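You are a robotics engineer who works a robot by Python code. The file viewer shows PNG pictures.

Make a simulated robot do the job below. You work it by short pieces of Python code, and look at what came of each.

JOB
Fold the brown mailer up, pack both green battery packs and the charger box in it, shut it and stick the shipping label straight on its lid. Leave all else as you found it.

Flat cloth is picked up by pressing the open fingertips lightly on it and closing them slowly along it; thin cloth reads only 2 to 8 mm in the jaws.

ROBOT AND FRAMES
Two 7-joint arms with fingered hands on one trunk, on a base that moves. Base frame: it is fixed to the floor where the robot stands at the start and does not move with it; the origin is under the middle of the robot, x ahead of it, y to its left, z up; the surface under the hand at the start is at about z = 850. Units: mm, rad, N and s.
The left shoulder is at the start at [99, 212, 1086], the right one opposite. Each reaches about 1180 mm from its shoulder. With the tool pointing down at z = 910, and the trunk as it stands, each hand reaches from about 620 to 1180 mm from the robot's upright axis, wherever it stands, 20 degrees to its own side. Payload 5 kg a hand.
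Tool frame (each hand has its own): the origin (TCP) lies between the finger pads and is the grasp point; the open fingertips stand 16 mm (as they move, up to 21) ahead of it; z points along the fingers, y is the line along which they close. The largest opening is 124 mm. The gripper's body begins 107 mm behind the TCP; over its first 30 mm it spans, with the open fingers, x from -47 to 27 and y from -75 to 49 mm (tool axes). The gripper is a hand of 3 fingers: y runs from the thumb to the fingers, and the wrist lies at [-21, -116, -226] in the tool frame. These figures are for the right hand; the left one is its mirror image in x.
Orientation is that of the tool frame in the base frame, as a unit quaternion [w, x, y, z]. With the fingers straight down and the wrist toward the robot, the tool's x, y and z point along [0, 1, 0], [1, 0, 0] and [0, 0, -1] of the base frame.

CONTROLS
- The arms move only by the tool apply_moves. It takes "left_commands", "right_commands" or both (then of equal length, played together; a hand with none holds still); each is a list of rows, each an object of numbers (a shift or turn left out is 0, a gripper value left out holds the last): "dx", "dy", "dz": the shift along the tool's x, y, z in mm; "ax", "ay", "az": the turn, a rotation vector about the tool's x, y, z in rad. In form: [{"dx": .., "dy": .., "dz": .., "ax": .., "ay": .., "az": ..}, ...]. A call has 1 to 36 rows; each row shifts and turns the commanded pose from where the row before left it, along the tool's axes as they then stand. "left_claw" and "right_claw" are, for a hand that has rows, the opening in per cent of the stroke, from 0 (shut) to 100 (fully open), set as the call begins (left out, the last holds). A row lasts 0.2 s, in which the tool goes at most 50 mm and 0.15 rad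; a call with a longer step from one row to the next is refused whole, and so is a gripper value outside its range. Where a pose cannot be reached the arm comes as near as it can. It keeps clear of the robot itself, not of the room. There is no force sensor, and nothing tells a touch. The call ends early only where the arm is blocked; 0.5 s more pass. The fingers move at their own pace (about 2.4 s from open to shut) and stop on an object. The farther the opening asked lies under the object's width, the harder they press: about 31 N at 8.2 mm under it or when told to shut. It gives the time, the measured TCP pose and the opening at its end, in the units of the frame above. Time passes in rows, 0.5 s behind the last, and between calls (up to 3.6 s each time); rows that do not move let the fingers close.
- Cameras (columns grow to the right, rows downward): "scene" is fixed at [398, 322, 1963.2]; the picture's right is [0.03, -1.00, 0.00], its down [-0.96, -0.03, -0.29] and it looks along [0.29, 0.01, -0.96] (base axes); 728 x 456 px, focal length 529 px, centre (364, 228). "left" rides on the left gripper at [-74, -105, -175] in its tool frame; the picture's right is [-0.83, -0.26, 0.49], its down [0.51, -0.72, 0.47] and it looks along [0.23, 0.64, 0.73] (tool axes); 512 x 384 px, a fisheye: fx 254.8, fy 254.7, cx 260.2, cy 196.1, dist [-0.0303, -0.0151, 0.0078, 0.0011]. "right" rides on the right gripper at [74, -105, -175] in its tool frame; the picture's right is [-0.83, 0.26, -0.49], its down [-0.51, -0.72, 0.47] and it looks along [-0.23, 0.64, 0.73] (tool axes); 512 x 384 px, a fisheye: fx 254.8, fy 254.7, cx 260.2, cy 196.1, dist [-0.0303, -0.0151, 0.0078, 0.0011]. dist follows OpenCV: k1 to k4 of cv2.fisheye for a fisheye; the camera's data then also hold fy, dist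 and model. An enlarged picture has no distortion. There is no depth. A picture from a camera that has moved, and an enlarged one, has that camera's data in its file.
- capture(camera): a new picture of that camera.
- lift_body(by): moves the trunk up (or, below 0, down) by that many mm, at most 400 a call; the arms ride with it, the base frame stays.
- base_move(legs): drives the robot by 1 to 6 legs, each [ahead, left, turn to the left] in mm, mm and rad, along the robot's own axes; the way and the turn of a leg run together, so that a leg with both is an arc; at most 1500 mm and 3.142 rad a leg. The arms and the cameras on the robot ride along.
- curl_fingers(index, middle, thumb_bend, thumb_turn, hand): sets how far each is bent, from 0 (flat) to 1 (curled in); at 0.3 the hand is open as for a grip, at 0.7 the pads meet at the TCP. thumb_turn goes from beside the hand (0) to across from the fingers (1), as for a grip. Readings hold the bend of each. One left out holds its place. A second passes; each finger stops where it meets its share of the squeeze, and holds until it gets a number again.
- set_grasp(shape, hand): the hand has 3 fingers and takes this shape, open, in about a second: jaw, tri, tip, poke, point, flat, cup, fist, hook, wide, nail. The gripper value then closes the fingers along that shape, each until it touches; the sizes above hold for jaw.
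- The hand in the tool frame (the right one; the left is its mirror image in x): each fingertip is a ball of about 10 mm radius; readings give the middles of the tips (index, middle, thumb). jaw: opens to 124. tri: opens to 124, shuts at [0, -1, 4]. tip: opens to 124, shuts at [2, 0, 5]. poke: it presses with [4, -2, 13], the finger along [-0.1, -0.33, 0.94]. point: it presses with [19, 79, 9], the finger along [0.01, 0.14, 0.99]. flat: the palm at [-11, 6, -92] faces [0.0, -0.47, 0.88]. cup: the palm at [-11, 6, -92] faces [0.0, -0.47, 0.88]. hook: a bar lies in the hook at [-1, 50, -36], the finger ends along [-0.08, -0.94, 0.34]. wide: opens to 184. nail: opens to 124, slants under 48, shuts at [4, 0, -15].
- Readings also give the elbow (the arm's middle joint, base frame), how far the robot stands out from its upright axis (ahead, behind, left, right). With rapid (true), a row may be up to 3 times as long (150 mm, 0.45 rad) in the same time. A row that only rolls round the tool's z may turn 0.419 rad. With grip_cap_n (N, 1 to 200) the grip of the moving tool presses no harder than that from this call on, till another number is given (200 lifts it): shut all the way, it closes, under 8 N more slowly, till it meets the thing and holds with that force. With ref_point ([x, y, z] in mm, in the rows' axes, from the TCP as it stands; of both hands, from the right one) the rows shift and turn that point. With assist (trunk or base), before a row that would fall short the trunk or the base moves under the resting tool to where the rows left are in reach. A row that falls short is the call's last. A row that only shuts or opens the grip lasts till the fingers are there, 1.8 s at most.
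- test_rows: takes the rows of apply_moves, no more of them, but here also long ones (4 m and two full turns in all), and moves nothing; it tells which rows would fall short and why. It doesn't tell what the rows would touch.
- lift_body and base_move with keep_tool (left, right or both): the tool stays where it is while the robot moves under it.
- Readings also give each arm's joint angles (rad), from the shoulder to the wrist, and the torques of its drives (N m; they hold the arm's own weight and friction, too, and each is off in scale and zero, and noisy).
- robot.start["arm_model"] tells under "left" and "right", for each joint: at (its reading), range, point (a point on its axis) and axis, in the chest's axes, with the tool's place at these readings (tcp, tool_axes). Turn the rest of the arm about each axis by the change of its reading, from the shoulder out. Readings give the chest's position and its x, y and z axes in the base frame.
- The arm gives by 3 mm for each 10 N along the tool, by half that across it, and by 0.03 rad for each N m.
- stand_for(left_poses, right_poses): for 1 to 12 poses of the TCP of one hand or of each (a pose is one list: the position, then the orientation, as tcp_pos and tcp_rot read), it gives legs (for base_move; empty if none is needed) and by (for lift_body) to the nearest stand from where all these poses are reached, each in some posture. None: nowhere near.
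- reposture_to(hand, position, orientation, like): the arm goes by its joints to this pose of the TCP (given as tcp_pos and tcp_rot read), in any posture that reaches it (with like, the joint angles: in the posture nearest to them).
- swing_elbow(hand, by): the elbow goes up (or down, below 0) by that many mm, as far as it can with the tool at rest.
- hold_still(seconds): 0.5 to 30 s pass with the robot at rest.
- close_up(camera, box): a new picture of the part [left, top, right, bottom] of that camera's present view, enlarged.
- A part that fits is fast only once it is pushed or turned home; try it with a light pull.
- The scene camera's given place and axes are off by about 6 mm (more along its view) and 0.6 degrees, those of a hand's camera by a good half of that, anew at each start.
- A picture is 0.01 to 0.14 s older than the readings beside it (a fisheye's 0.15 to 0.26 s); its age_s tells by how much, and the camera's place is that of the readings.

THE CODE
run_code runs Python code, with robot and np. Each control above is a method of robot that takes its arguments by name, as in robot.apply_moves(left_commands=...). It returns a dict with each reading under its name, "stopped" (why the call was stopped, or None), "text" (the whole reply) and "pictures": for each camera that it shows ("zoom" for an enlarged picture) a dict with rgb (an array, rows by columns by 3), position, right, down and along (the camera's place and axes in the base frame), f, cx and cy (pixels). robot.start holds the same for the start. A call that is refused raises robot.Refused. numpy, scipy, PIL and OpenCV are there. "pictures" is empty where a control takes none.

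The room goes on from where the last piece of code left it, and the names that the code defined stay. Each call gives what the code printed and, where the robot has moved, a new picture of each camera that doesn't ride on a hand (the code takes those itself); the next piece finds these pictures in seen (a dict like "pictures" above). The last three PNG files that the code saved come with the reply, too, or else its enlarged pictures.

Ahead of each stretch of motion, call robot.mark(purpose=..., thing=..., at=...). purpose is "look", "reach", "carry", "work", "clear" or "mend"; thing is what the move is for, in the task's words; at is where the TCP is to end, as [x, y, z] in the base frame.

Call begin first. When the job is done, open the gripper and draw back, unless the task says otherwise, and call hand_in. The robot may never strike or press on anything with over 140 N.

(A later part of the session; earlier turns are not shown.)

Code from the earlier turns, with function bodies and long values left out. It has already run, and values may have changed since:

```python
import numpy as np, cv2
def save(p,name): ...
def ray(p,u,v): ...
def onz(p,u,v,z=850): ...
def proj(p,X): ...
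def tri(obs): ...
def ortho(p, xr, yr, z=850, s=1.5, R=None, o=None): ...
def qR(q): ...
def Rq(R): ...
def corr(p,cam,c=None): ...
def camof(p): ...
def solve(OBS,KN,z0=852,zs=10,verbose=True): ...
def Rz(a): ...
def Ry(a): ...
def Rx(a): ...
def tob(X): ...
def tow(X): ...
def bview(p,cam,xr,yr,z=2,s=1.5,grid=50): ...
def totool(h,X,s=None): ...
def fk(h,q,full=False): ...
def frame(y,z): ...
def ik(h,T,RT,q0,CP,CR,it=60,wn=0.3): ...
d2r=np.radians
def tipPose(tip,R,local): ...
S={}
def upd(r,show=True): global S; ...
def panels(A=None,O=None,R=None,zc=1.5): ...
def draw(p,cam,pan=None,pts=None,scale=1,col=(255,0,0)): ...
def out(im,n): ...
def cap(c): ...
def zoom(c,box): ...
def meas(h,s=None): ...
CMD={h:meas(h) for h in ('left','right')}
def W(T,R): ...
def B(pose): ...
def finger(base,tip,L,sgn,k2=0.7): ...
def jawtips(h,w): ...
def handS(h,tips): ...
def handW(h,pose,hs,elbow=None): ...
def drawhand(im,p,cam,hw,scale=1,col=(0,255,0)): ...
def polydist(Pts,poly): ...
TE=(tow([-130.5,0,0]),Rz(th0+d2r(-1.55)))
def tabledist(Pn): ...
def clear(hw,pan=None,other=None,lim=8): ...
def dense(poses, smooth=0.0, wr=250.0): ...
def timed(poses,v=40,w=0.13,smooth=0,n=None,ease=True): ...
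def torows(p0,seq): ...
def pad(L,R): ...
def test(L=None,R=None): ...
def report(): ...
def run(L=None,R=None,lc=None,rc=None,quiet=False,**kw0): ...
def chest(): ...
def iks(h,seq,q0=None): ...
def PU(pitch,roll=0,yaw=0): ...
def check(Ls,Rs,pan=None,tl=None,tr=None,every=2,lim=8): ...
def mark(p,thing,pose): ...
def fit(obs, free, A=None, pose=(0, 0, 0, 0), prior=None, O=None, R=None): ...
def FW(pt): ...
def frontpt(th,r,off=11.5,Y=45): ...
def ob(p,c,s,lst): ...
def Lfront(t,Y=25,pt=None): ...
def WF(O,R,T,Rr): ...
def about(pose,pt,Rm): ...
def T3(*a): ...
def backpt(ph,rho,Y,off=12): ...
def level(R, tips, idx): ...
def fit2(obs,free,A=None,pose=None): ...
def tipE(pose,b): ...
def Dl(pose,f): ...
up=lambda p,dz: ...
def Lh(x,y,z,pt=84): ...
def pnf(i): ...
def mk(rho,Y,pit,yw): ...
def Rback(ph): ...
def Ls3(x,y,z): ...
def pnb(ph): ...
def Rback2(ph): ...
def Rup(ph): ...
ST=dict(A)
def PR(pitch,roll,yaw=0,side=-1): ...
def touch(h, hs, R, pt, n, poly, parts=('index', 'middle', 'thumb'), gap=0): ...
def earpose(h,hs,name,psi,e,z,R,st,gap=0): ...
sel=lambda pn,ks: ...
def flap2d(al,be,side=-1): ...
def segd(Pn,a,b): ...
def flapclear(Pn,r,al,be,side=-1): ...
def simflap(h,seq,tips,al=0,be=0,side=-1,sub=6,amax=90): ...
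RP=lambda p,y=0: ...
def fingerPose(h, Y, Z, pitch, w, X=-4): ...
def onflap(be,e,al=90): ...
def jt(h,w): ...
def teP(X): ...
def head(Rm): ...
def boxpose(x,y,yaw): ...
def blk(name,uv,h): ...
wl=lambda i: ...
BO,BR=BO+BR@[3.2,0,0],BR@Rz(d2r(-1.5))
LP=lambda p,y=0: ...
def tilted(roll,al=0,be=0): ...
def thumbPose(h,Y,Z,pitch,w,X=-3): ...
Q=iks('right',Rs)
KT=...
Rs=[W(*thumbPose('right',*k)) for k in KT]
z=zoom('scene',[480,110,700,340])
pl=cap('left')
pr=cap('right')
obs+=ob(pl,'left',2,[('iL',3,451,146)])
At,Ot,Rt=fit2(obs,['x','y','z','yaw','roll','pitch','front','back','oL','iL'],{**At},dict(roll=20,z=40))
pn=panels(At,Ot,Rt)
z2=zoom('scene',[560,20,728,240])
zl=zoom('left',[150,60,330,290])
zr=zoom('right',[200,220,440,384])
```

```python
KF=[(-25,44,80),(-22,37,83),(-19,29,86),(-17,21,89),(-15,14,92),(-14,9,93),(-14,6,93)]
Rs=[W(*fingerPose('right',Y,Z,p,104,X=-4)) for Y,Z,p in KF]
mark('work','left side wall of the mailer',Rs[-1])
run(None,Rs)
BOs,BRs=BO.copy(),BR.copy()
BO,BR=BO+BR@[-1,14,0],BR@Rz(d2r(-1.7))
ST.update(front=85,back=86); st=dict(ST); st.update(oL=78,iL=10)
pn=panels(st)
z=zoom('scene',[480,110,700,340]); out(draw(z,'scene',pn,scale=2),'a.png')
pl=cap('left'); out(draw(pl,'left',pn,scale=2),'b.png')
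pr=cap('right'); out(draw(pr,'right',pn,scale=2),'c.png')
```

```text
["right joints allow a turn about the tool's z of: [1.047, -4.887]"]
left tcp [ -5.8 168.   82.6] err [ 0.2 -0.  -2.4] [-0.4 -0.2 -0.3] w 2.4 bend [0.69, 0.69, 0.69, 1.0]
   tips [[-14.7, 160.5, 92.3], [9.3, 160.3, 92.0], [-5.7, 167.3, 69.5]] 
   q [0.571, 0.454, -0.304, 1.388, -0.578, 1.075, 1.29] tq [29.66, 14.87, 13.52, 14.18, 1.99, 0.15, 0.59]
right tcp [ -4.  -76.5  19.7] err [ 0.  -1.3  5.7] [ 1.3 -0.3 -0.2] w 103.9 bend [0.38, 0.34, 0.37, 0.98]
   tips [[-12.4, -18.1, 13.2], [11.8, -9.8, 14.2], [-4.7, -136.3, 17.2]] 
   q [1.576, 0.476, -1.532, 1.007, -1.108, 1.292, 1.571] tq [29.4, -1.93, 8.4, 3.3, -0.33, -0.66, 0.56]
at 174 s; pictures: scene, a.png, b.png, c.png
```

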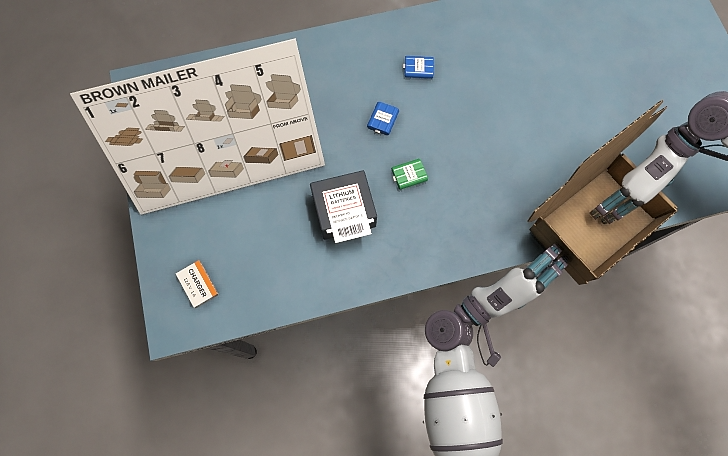

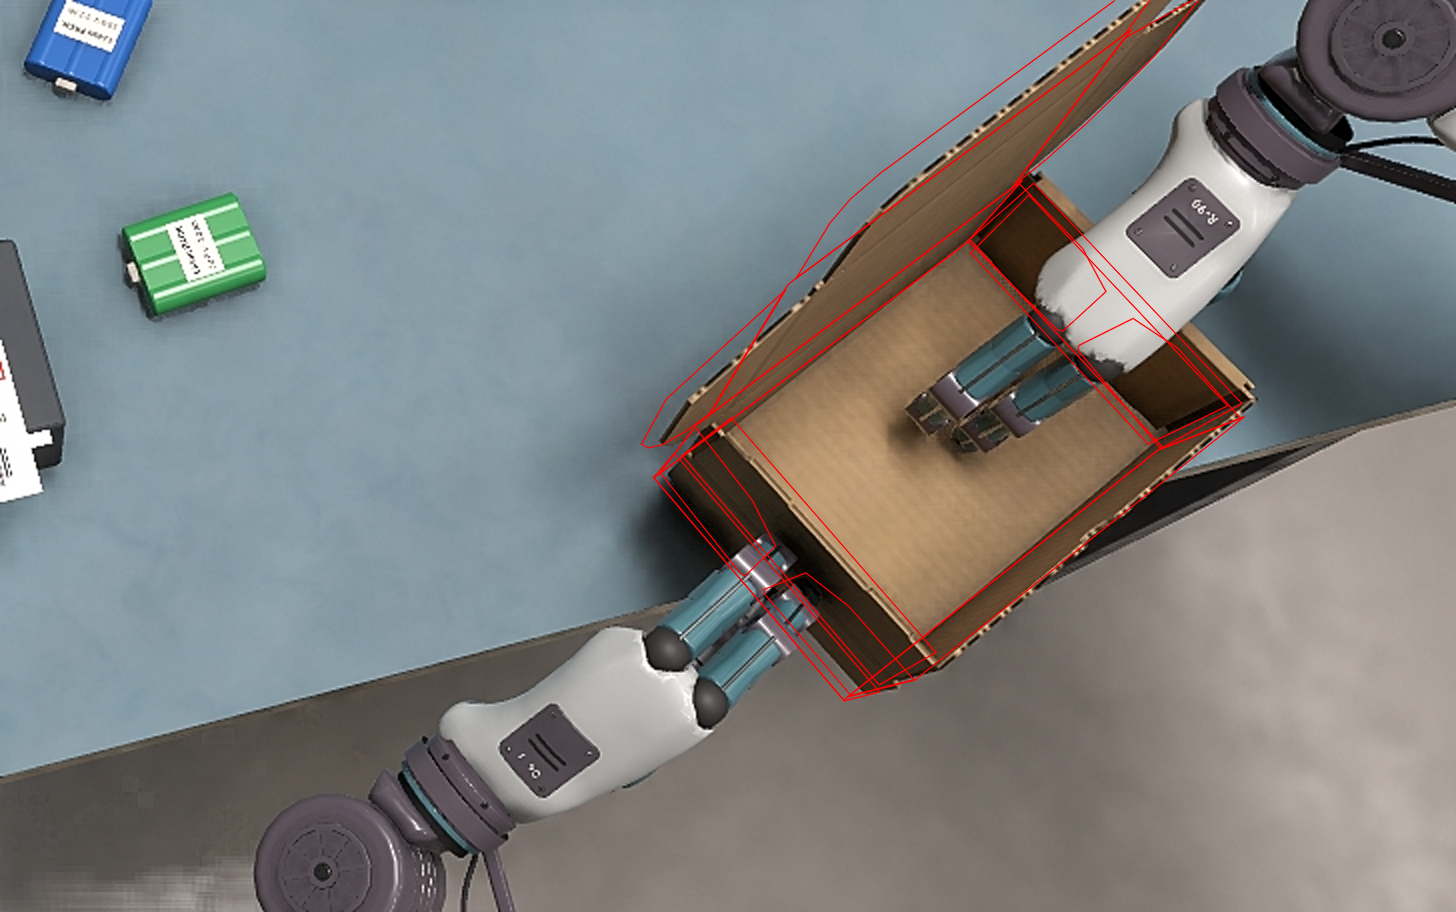

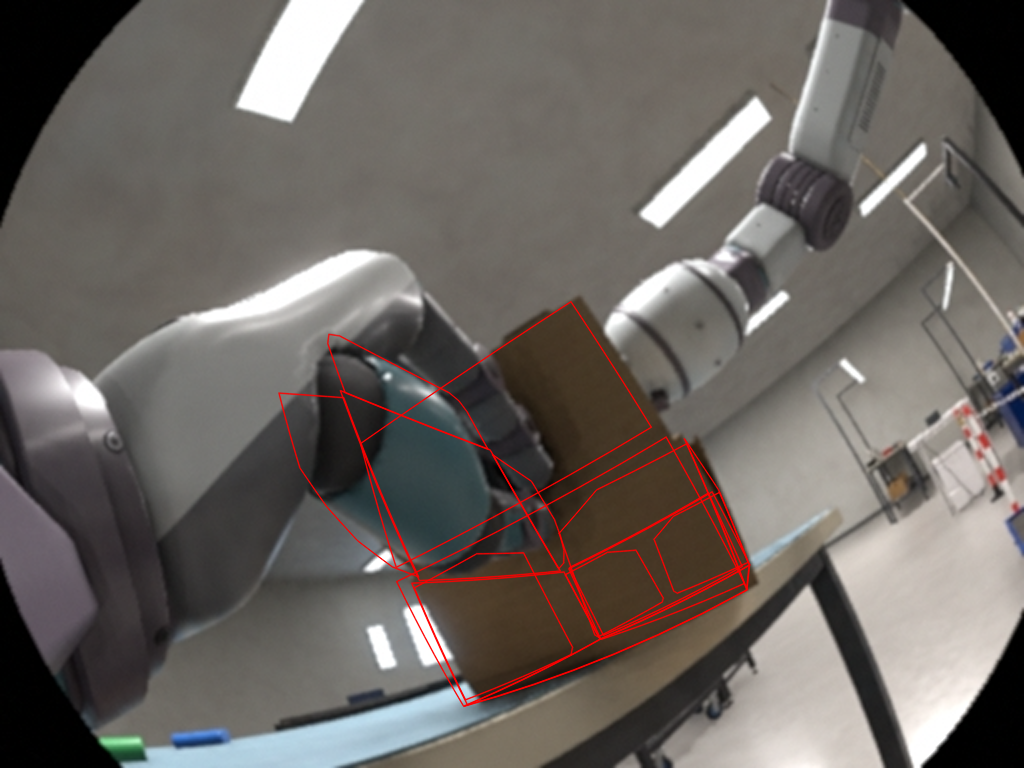

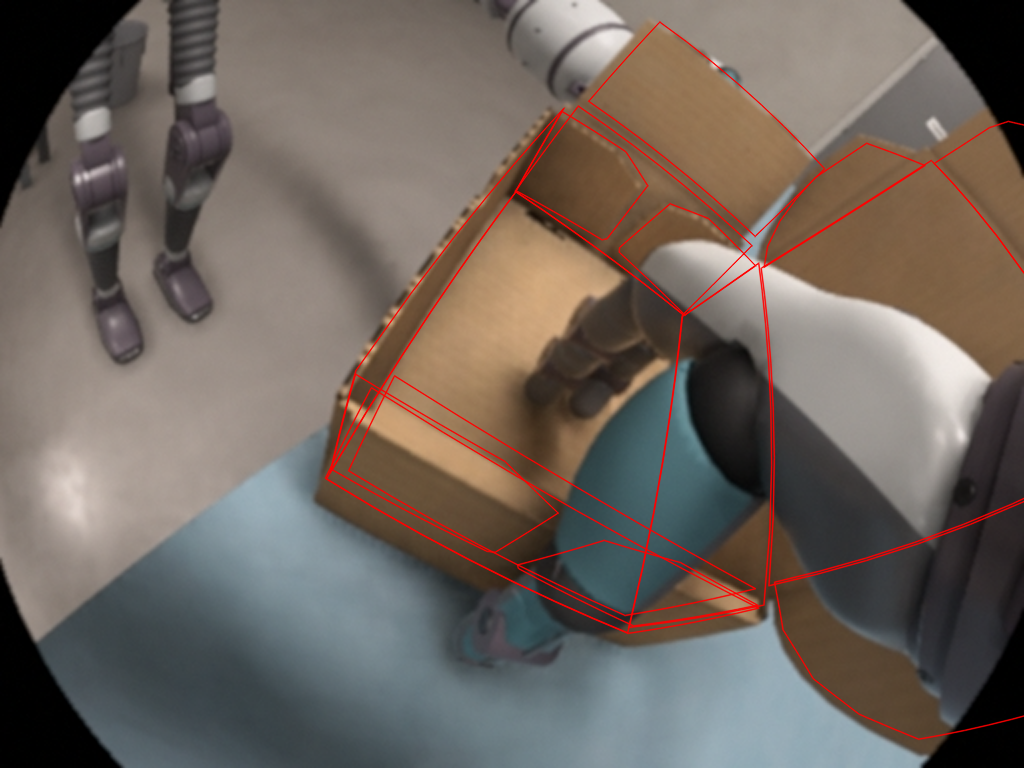

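```python
obs=ob(z,'scene',2,[('bottom',2,666,474),('bottom',3,863,689),('front',3,1255,394),('front',2,938,668),('oR',2,1040,174),('oR',3,1252,383),('iL',2,721,427),('iL',3,936,662),('wL',5,662,439)])
obs+=ob(pr,'right',2,[('iL',3,653,18),('front',2,556,110),('front',3,339,396),('bottom',0,318,496),('oR',2,765,617)])
obs+=ob(pl,'left',2,[('iL',3,581,296),('bottom',3,755,584),('bottom',2,474,699)])
A_,O_,R_=fit2(obs,['x','y','yaw','front','back','lid','oL','iL'],st)
BO,BR=O_,R_; ST.update(A_); report()
pn=panels(ST); out(draw(z,'scene',pn,scale=2),'a.png')
K1=[(-156,101,16,13),(-142,111,20,23),(-126,120,25,33),(-111,124,29,43),(-99,124,33,53),(-88,120,39,54),(-80,114,46,54)]
K2=[(-73,105,53,54),(-67,94,60,54),(-63,83,67,54),(-62,72,73,54)]
K3=[(-67,62,74,47),(-74,53,75,38),(-82,45,75,29),(-90,39,75,20),(-98,35,75,13),(-102.5,33,75,9)]
PL=[W(*fingerPose('left',*k,X=-3)) for k in K1[1:]+K2+K3]; ws=[k[3] for k in K1[1:]+K2+K3]
check(PL,None,sel(panels(ST),['front','back','lid','wL','flap']),tl=lambda i:jt('left',ws[i]),tr=np.array(S['right_fingertips']),every=1,lim=15)
test(PL,None)
```

```text
{'x': -0.1, 'y': -9.2, 'yaw': 1.5, 'front': 85.3, 'back': 137.8, 'lid': -84.5, 'oL': 77.8, 'iL': 0.6} res [0.8 1.8 2.8 1.8 1.4 2.  3.3 0.2 0.1 1.  0.2 3.5 3.7 4.2 2.  1.2 1.5]
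left tcp [ -5.2 163.1  82.6] err [ 0.2 -0.  -2.4] [-0.4 -0.2 -0.3] w 2.4 bend [0.69, 0.69, 0.69, 1.0]
   tips [[-14.0, 155.6, 92.3], [10.0, 155.5, 92.0], [-5.0, 162.5, 69.5]] 
   q [0.571, 0.454, -0.304, 1.388, -0.578, 1.075, 1.29] tq [29.66, 14.87, 13.52, 14.18, 1.99, 0.15, 0.59]
right tcp [ -2.3 -81.3  19.7] err [ 0.1 -1.3  5.7] [ 1.3 -0.2 -0.2] w 103.9 bend [0.38, 0.34, 0.37, 0.98]
   tips [[-11.0, -23.0, 13.2], [13.2, -14.6, 14.2], [-2.7, -141.1, 17.2]] 
   q [1.576, 0.476, -1.532, 1.007, -1.108, 1.292, 1.571] tq [29.4, -1.93, 8.4, 3.3, -0.33, -0.66, 0.56]
0 L 0/0.93  | R 0/0.72 index-table:0 index_tip-table:-4 middle-table:1 middle_tip-table:-3 thumb-table:8 thumb_tip-table:3 middle-back:-7 thumb-back:13 middle-lid:-9
1 L 0/0.99  | R 0/0.71 index-table:0 index_tip-table:-4 middle-table:1 middle_tip-table:-3 thumb-table:8 thumb_tip-table:3 middle-back:-7 thumb-back:13 middle-lid:-9
2 L 0/0.98  | R 0/0.71 index-table:0 index_tip-table:-4 middle-table:1 middle_tip-table:-3 thumb-table:8 thumb_tip-table:3 middle-back:-7 thumb-back:13 middle-lid:-9
3 L 0/0.96  | R 0/0.71 index-table:0 index_tip-table:-4 middle-table:1 middle_tip-table:-3 thumb-table:8 thumb_tip-table:3 middle-back:-7 thumb-back:13 middle-lid:-9
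4 L 0/0.93  | R 0/0.70 index-table:0 index_tip-table:-4 middle-table:1 middle_tip-table:-3 thumb-table:8 thumb_tip-table:3 middle-back:-7 thumb-back:13 middle-lid:-9
5 L 0/0.89  | R 0/0.70 index-table:0 index_tip-table:-4 middle-table:1 middle_tip-table:-3 thumb-table:8 thumb_tip-table:3 middle-back:-7 thumb-back:13 middle-lid:-9
6 L 0/0.87  | R 0/0.70 index-table:0 index_tip-table:-4 middle-table:1 middle_tip-table:-3 thumb-table:8 thumb_tip-table:3 middle-back:-7 thumb-back:13 middle-lid:-9
7 L 0/0.86  | R 0/0.70 index-table:0 index_tip-table:-4 middle-table:1 middle_tip-table:-3 thumb-table:8 thumb_tip-table:3 middle-back:-7 thumb-back:13 middle-lid:-9
8 L 0/0.72 middle-lid:14 middle_tip-lid:11 | R 0/0.70 index-table:0 index_tip-table:-4 middle-table:1 middle_tip-table:-3 thumb-table:8 thumb_tip-table:3 middle-back:-7 thumb-back:13 middle-lid:-9
9 L 0/0.56 middle-back:14 middle_tip-back:9 middle-lid:7 middle_tip-lid:5 HANDS middle-middle:38 | R 0/0.70 index-table:0 index_tip-table:-4 middle-table:1 middle_tip-table:-3 thumb-table:8 thumb_tip-table:3 middle-back:-7 thumb-back:13 middle-lid:-9
10 L 0/0.55 middle-back:4 middle_tip-back:1 middle-lid:1 middle_tip-lid:-1 HANDS middle-middle:38 | R 0/0.70 index-table:0 index_tip-table:-4 middle-table:1 middle_tip-table:-3 thumb-table:8 thumb_tip-table:3 middle-back:-7 thumb-back:13 middle-lid:-9
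11 L 0/0.54 middle-back:-3 middle_tip-back:-4 middle-lid:-4 middle_tip-lid:-5 | R 0/0.69 index-table:0 index_tip-table:-4 middle-table:1 middle_tip-table:-3 thumb-table:8 thumb_tip-table:3 middle-back:-7 thumb-back:13 middle-lid:-9
12 L 0/0.56 middle-back:-5 middle_tip-back:-1 middle-lid:-6 middle_tip-lid:-0 | R 0/0.69 index-table:0 index_tip-table:-4 middle-table:1 middle_tip-table:-3 thumb-table:8 thumb_tip-table:3 middle-back:-7 thumb-back:13 middle-lid:-9
13 L 0/0.57 middle-back:-5 middle_tip-back:4 middle-lid:-7 middle_tip-lid:5 middle-wL:11 | R 0/0.69 index-table:0 index_tip-table:-4 middle-table:1 middle_tip-table:-3 thumb-table:8 thumb_tip-table:3 middle-back:-7 thumb-back:13 middle-lid:-9
14 L 0/0.58 middle-back:-6 middle_tip-back:7 middle-lid:-7 middle_tip-lid:8 middle-wL:1 middle_tip-wL:13 | R 0/0.69 index-table:0 index_tip-table:-4 middle-table:1 middle_tip-table:-3 thumb-table:8 thumb_tip-table:3 middle-back:-7 thumb-back:13 middle-lid:-9
15 L 0/0.59 middle-back:-6 middle_tip-back:8 middle-lid:-7 middle_tip-lid:10 middle-wL:-2 middle_tip-wL:14 | R 0/0.69 index-table:0 index_tip-table:-4 middle-table:1 middle_tip-table:-3 thumb-table:8 thumb_tip-table:3 middle-back:-7 thumb-back:13 middle-lid:-9
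every row is in reach
left fingertips at the last pose, as now bent (base frame): [[685.0, -114.0, 882.0], [704.0, -98.0, 882.0], [677.0, -90.0, 877.0]]
at 174 s; pictures: scene, a.png
```

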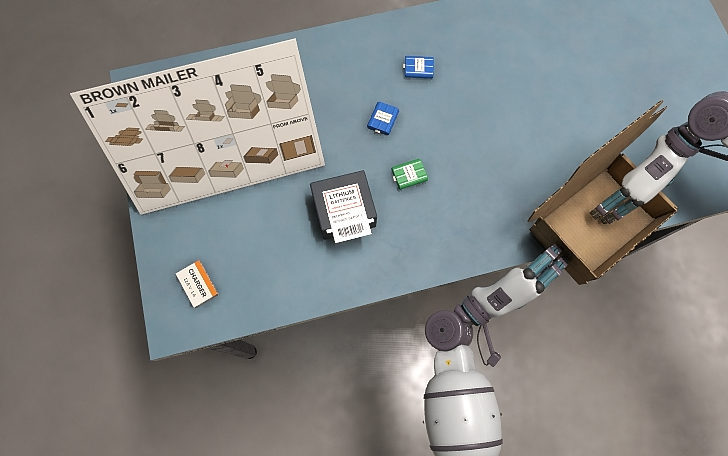

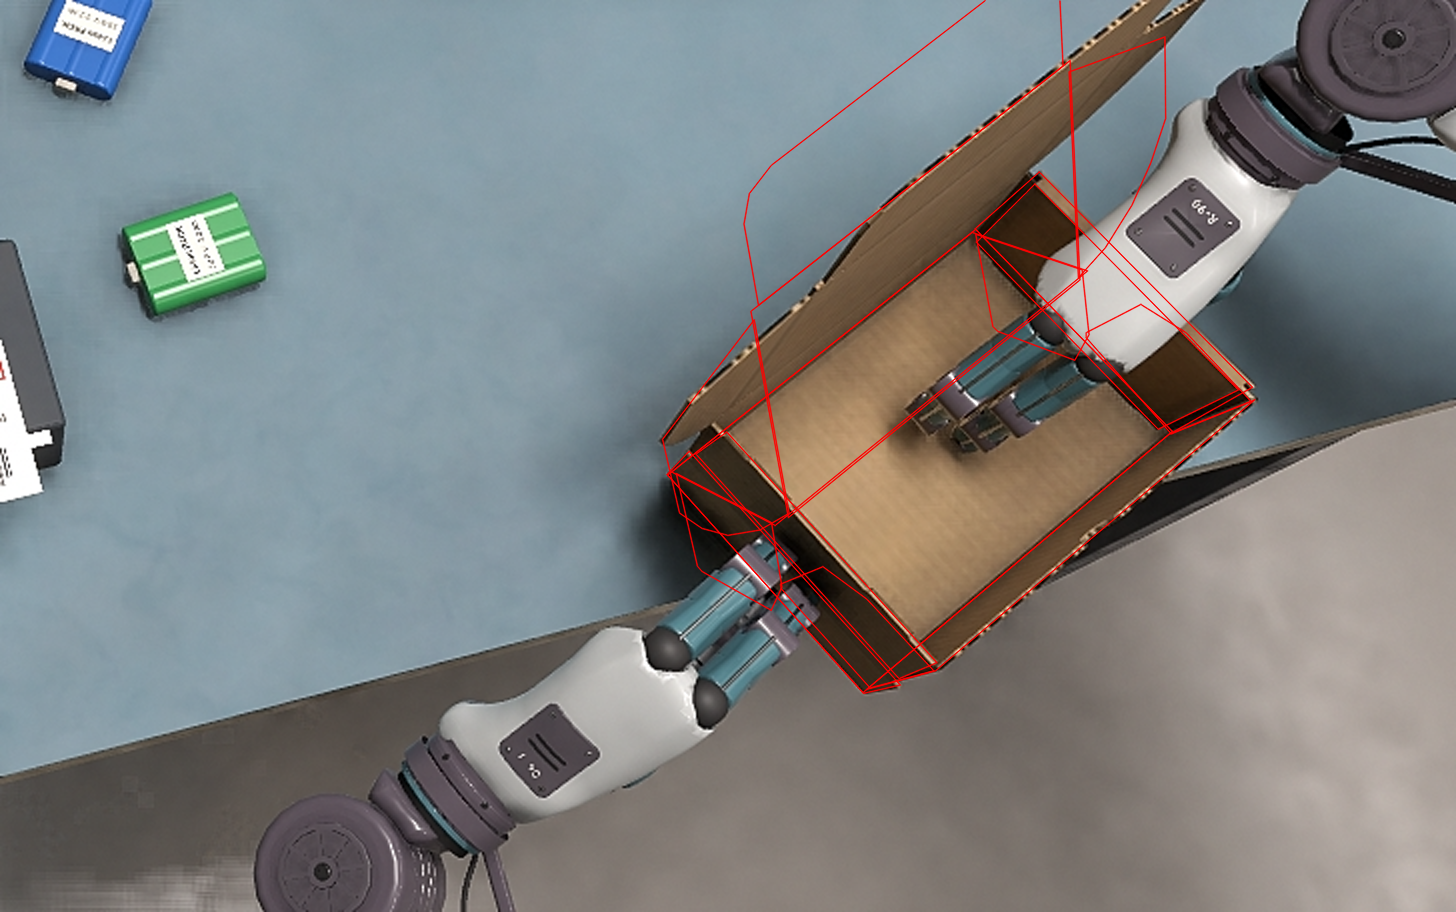

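```python
ST.update(back=87,lid=-2)
KL=[(-148,103,17,13),(-137,112,21,23),(-124,120,25,33),(-110,124,29,43),(-98,124,33,53),(-87,120,39,54),(-79,114,46,54),(-73,105,53,54),(-67,94,60,54),(-64,84,66,54),(-63,76,71,54)]
PL=[W(*fingerPose('left',*k,X=-3)) for k in KL]
mark('work','left side wall of the mailer',PL[-1])
run(PL,None,lc=54/1.24)
st=dict(ST); st.update(oL=90,iL=108)
pn=panels(st)
z=zoom('scene',[510,150,660,300]); out(draw(z,'scene',sel(pn,['oL','iL','front','bottom']),scale=2),'a.png')
zr=zoom('right',[210,30,400,190]); out(draw(zr,'right',sel(pn,['oL','iL','front','bottom']),scale=2),'c.png')
```

```text
["left joints allow a turn about the tool's z of: [6.283, -0.175]"]
left tcp [-3.6 99.  68.5] err [-0.6 -0.1 -0.1] [-0.1 -0.5  0.1] w 54.1 bend [0.53, 0.52, 0.53, 1.0]
   tips [[-12.6, 62.3, 76.1], [12.0, 62.5, 76.4], [-3.2, 133.3, 52.3]] 
   q [1.201, 0.766, -1.122, 1.656, -1.503, 0.693, 2.473] tq [37.4, 11.99, 22.47, 6.55, 1.07, -1.15, 0.48]
right tcp [ -2.6 -81.4  19.8] err [-0.3 -1.4  5.8] [ 1.3 -0.2 -0.2] w 105.9 bend [0.38, 0.33, 0.37, 0.98]
   tips [[-11.2, -22.6, 11.5], [13.2, -14.9, 14.0], [-3.1, -141.2, 17.3]] 
   q [1.576, 0.476, -1.532, 1.005, -1.108, 1.292, 1.573] tq [30.09, -2.23, 8.42, 2.88, -0.17, -0.28, 0.51]
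at 177 s; pictures: scene, a.png, c.png
```

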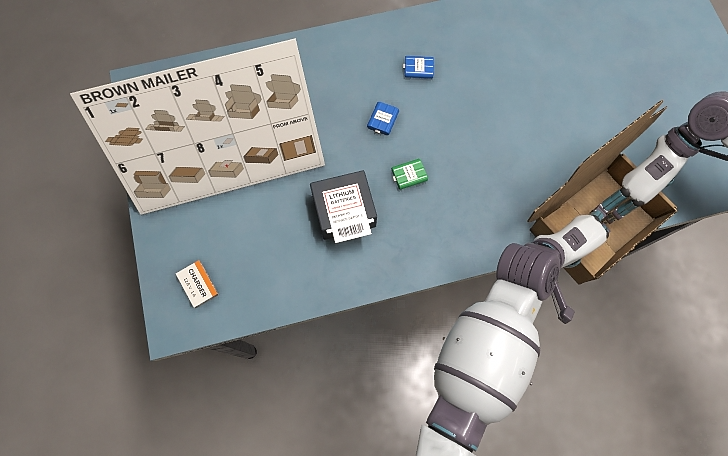

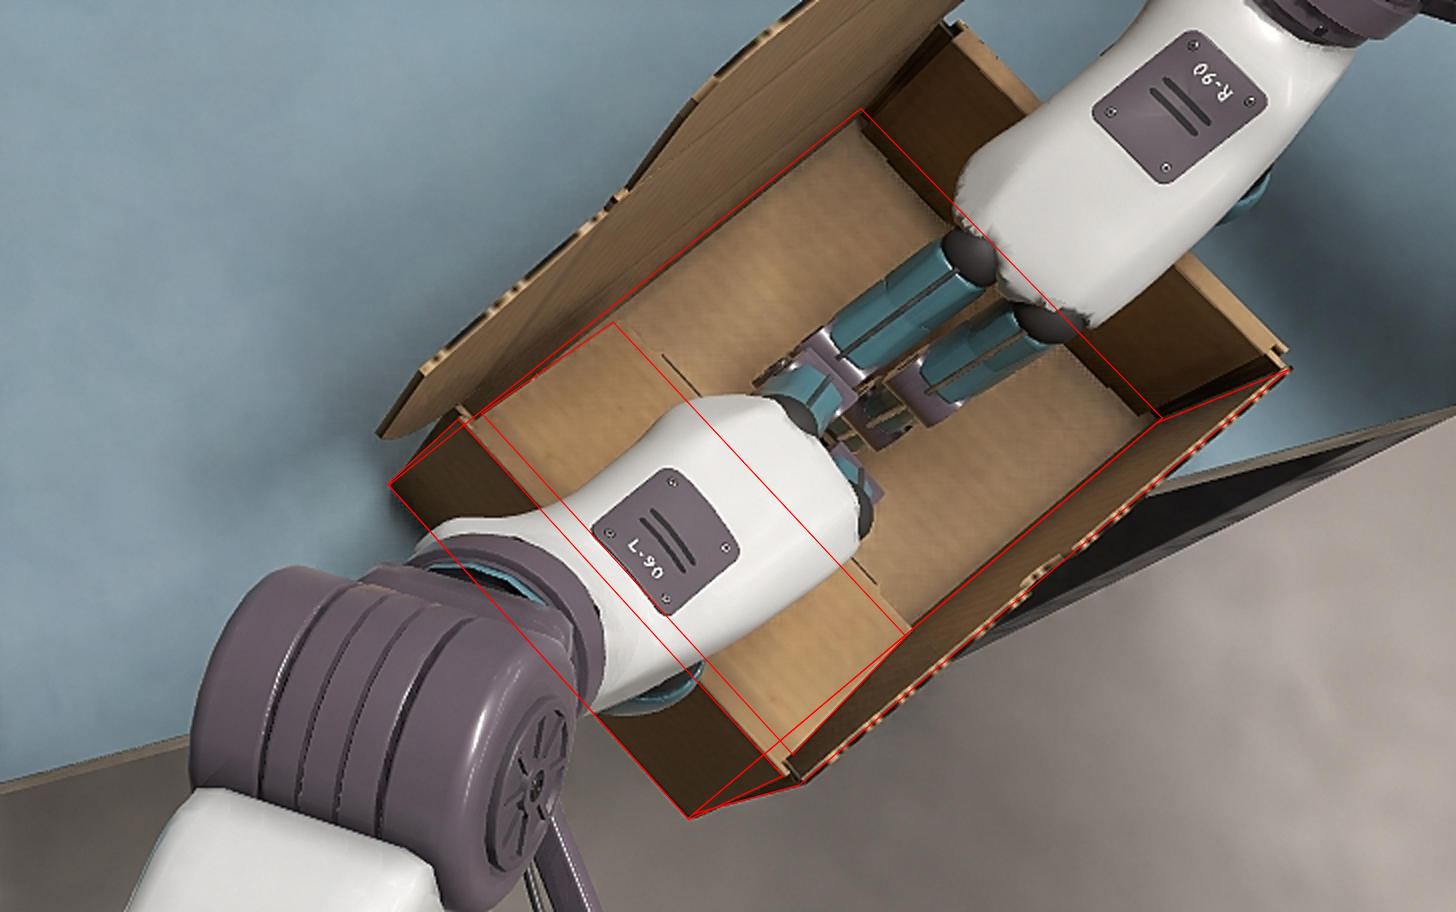

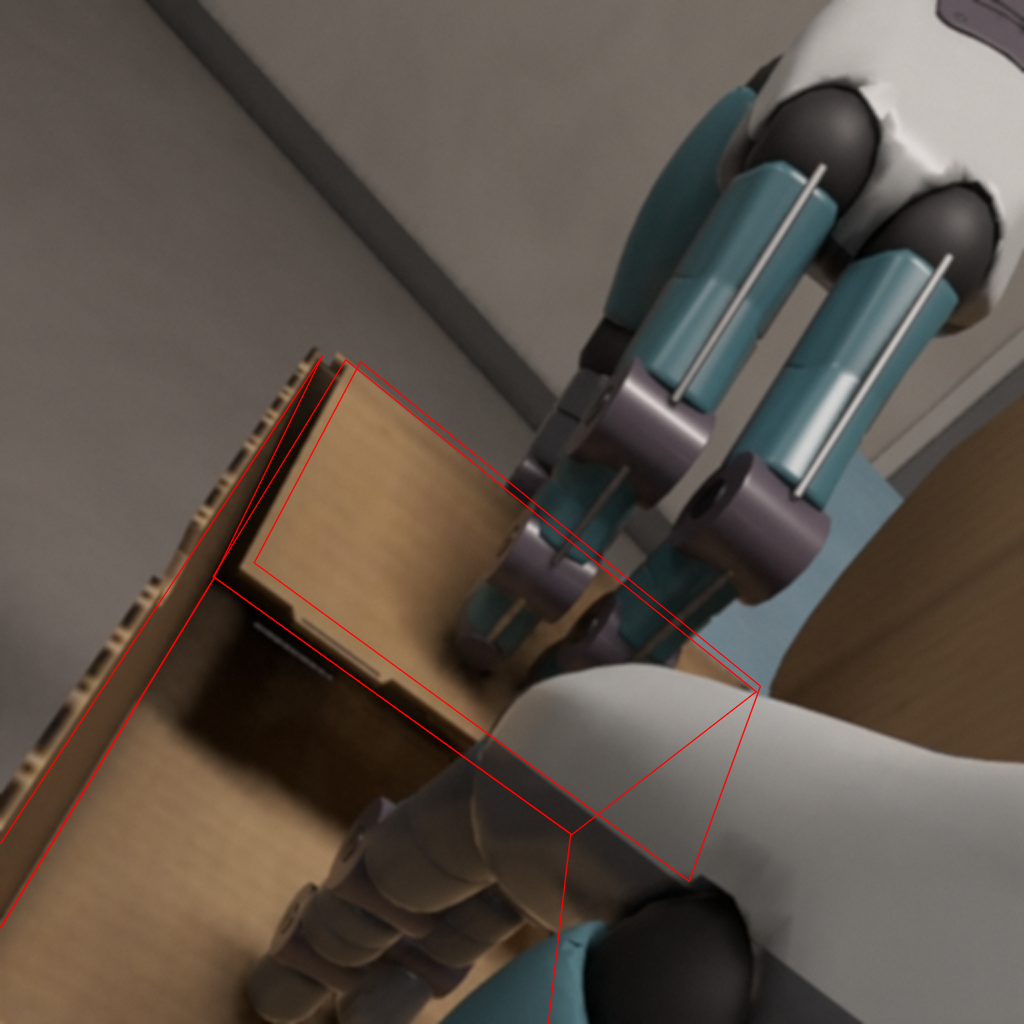

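```python
K3=[(-65,66,73,50),(-70,57,74,43),(-76,49,75,36),(-82,43,75,30),(-89,38,75,23),(-96,35,75,16),(-102.5,32,75,9),(-102.5,32,75,9),(-102.5,33,75,9),(-102.5,35,75,9),(-102.5,35,75,9),(-102.5,35,75,9),(-102.5,35,75,9),(-102.5,35,75,9)]
PL=[W(*fingerPose('left',*k,X=-3)) for k in K3]
run(PL,None,lc=0)
st=dict(ST); st.update(oL=90,iL=180)
pn=panels(st)
z=zoom('scene',[510,150,660,300]); out(draw(z,'scene',sel(pn,['oL','iL','front','bottom']),scale=2),'a.png')
zr=zoom('right',[240,40,360,160]); out(draw(zr,'right',None,scale=2),'c.png')
```

```text
["left joints allow a turn about the tool's z of: [6.283, -0.175]"]
left tcp [ -3.5 115.4  33.9] err [-0.5 -1.9 -2.1] [-0.4  0.   0. ] w 23.5 bend [0.63, 0.63, 0.63, 1.0]
   tips [[-11.6, 93.6, 34.4], [11.8, 93.8, 35.1], [-4.7, 130.7, 27.0]] 
   q [1.194, 0.768, -1.15, 1.634, -1.532, 0.717, 2.477] tq [39.74, 12.55, 24.67, 6.38, 1.16, -1.69, 0.47]
right tcp [ -2.4 -81.3  19.8] err [-0.1 -1.3  5.8] [ 1.3 -0.2 -0.2] w 105.8 bend [0.38, 0.33, 0.37, 0.98]
   tips [[-11.0, -22.6, 11.5], [13.4, -14.8, 14.0], [-2.9, -141.1, 17.3]] 
   q [1.576, 0.478, -1.532, 1.009, -1.11, 1.292, 1.573] tq [30.44, -2.49, 9.03, 2.32, -0.29, -0.72, 0.45]
at 182 s; pictures: scene, a.png, c.png
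```

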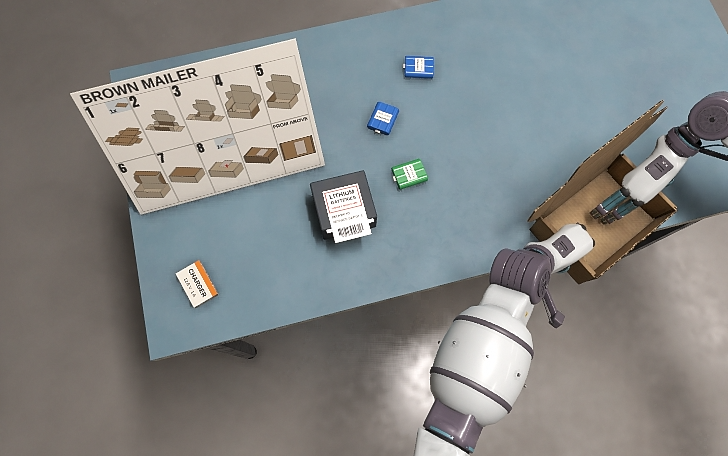

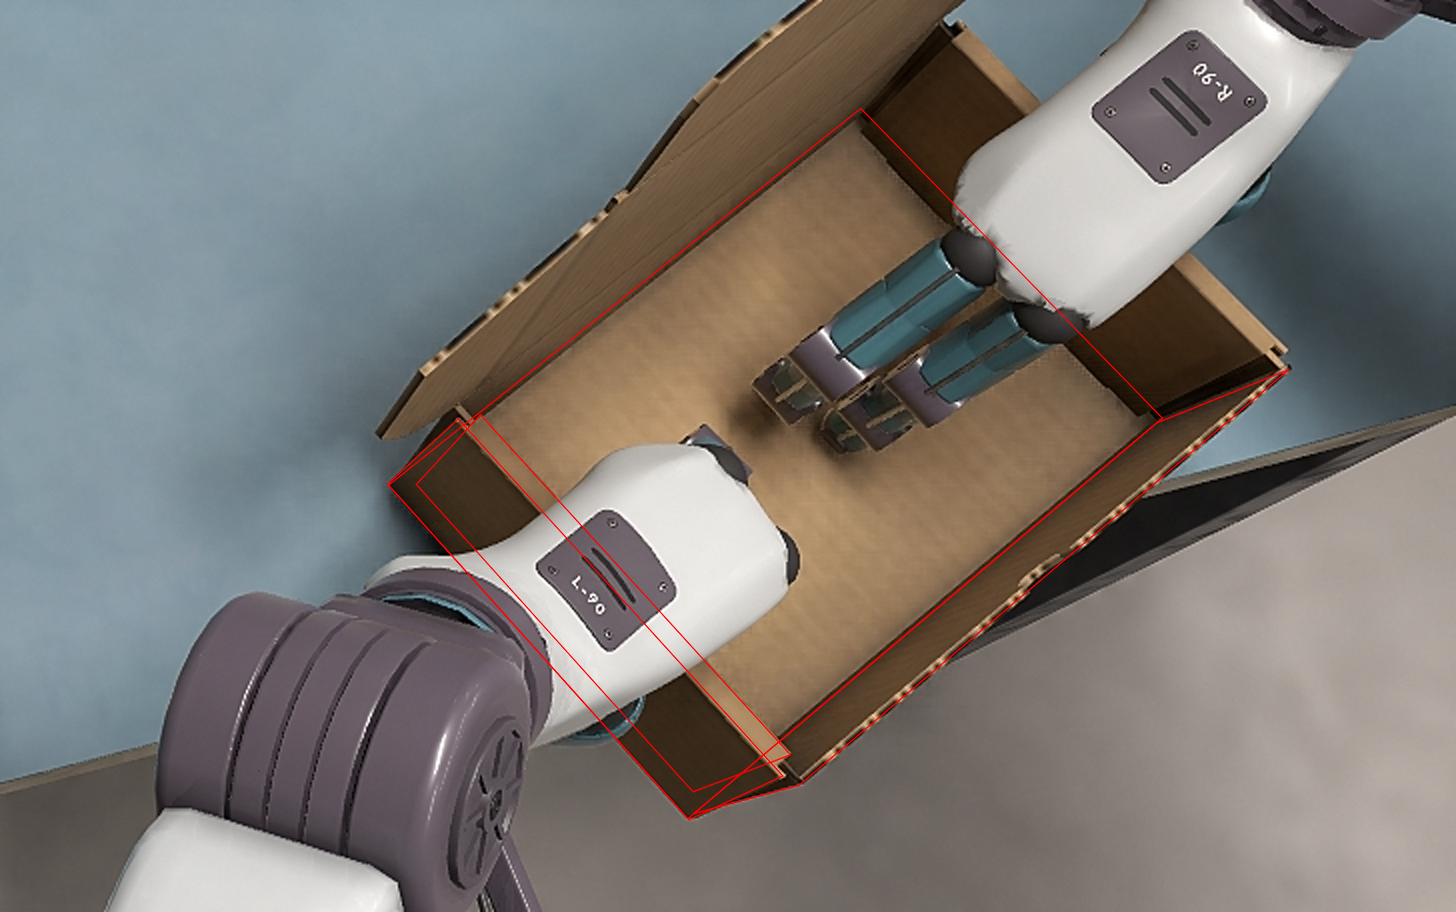

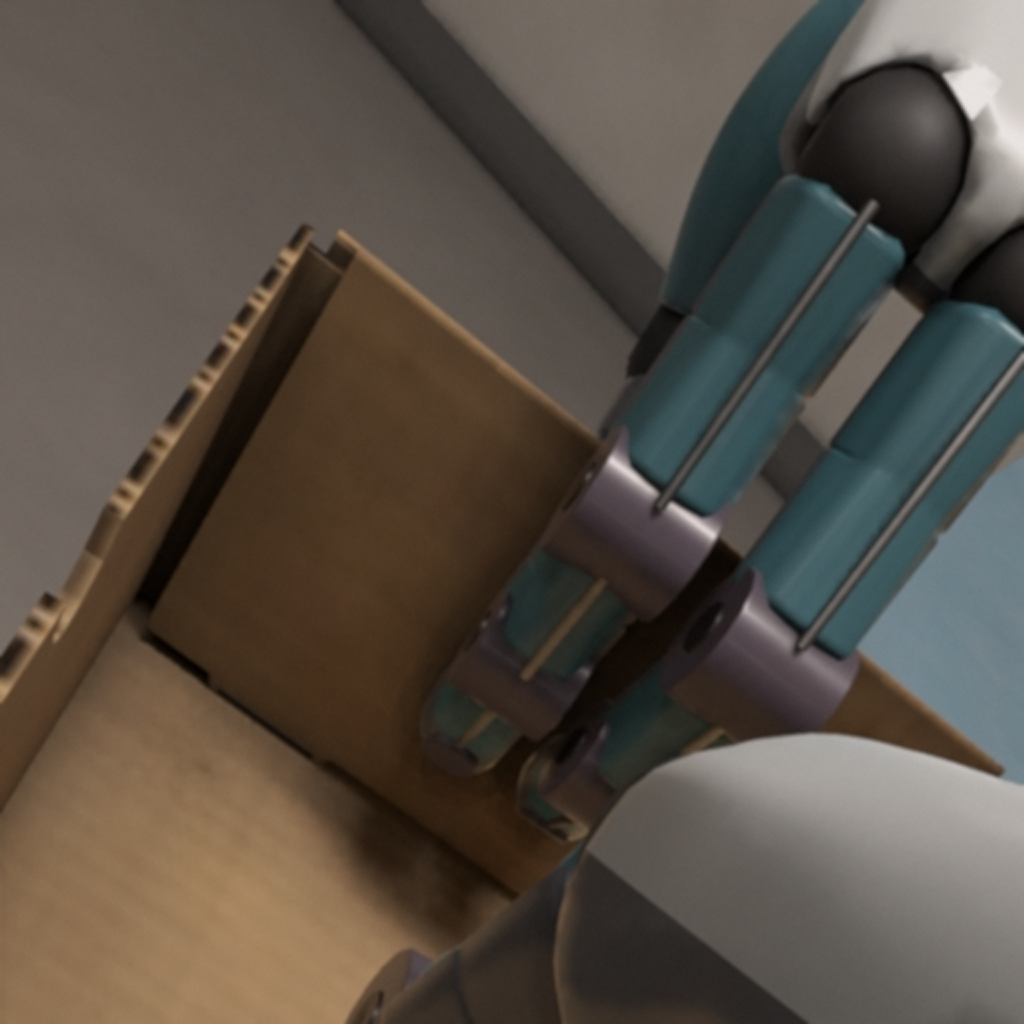

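```python
r=run([CMD['left']]*5,None,lc=0)
zr=zoom('right',[240,40,360,160]); out(draw(zr,'right',None,scale=2),'c.png')
```

```text
["left joints allow a turn about the tool's z of: [6.283, -0.175]"]
left tcp [ -2.8 119.9  32.5] err [ 0.2  2.7 -3.5] [-0.1  0.1  0.1] w 12.1 bend [0.7, 0.69, 0.67, 1.0]
   tips [[-11.5, 107.7, 32.3], [12.7, 106.0, 33.3], [-3.3, 131.0, 26.5]] 
   q [1.192, 0.771, -1.15, 1.634, -1.532, 0.719, 2.478] tq [42.22, 6.28, 26.23, 9.25, 1.86, -3.53, 0.55]
right tcp [ -2.4 -81.5  19.8] err [-0.1 -1.5  5.8] [ 1.3 -0.2 -0.2] w 105.4 bend [0.38, 0.33, 0.37, 0.98]
   tips [[-11.0, -22.7, 11.5], [13.4, -14.9, 14.0], [-2.8, -141.3, 17.3]] 
   q [1.576, 0.478, -1.532, 1.007, -1.108, 1.292, 1.571] tq [29.98, -4.18, 9.36, 3.52, 0.07, -0.6, 0.51]
at 183 s; pictures: scene, c.png
```

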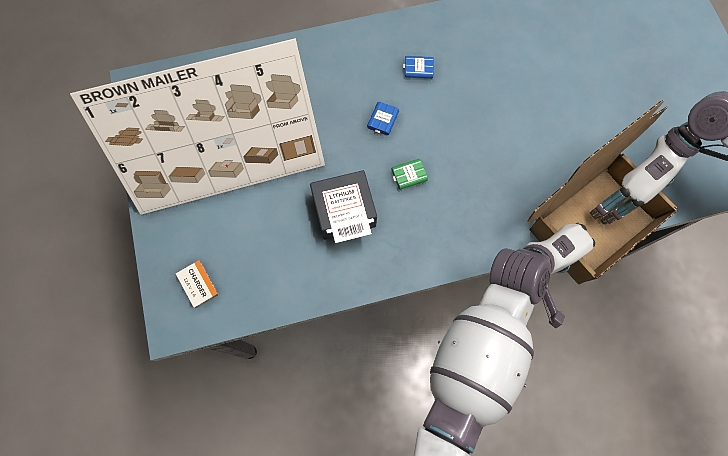

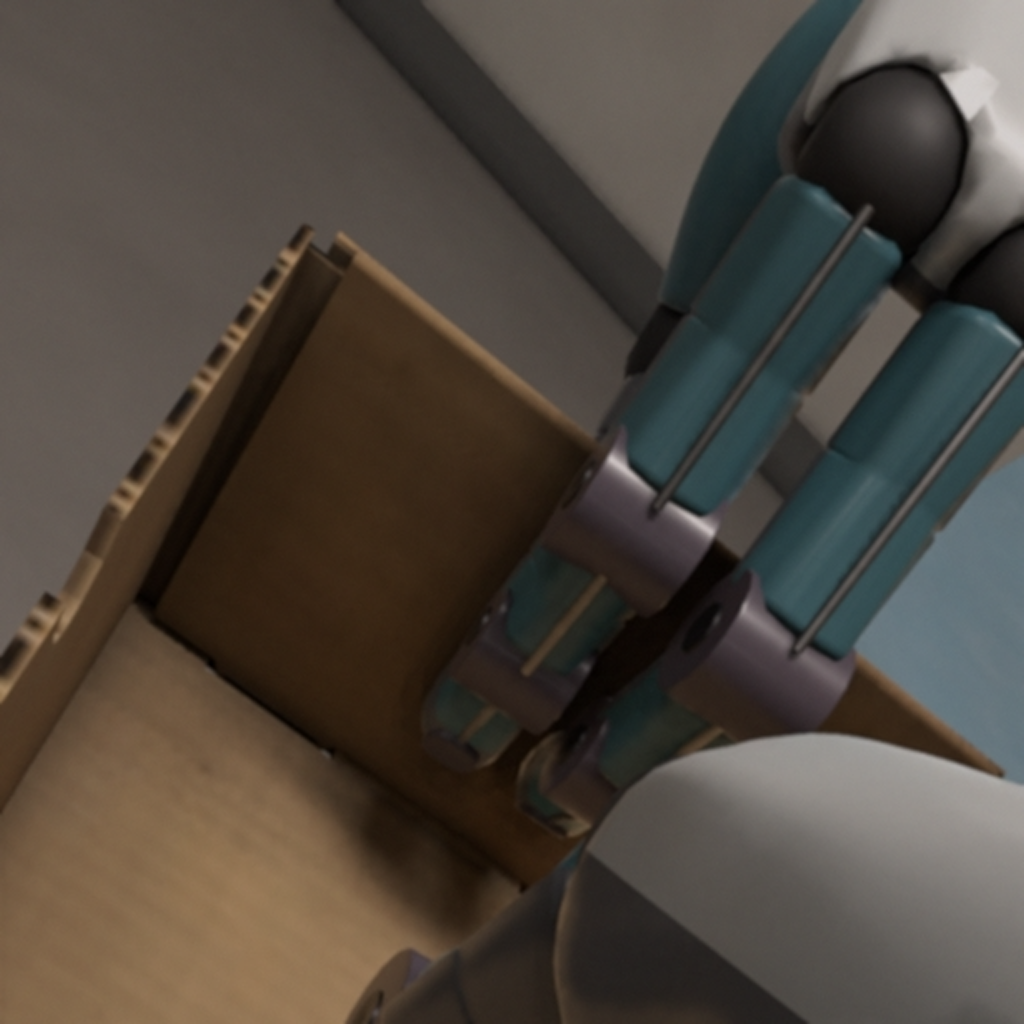

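```python
P5=[W(*fingerPose('left',-103.5,zz,75,9,X=-3)) for zz in (30,26,24)]
r=run(P5,None,lc=0)
zr=zoom('right',[250,85,310,140]); out(draw(zr,'right',None,scale=2),'c.png')
ST.update(oL=90,iL=180,eBL=90,eFL=90)
print('box in TE',teP(BO).round(0),head(TE[1].T@BR).round(1))
ps=cap('scene'); q=corr(ps,'scene')
zb=zoom('scene',[40,10,400,240]); out(draw(zb,'scene',None,scale=2),'a.png')
```

```text
["left joints allow a turn about the tool's z of: [6.283, -0.175]"]
left tcp [ -2.9 118.9  32.7] err [0.1 0.6 7.7] [-0.6 -0.1  0.2] w 12.9 bend [0.7, 0.69, 0.67, 1.0]
   tips [[-11.2, 105.8, 33.2], [12.8, 104.6, 34.0], [-3.7, 129.3, 29.0]] 
   q [1.187, 0.77, -1.147, 1.63, -1.529, 0.714, 2.466] tq [30.19, 7.41, 15.17, 5.12, 0.24, -1.02, 0.31]
right tcp [ -2.8 -81.4  19.5] err [-0.5 -1.4  5.5] [ 1.3 -0.1 -0.2] w 105.6 bend [0.38, 0.34, 0.37, 0.98]
   tips [[-10.5, -22.4, 11.1], [13.1, -15.6, 13.0], [-3.3, -141.2, 17.1]] 
   q [1.574, 0.475, -1.532, 1.0, -1.108, 1.293, 1.569] tq [29.38, -3.94, 8.47, 4.91, 0.29, 0.38, 0.62]
box in TE [ 46. -40.   0.] 23.3
at 184 s; pictures: scene, c.png, a.png
```

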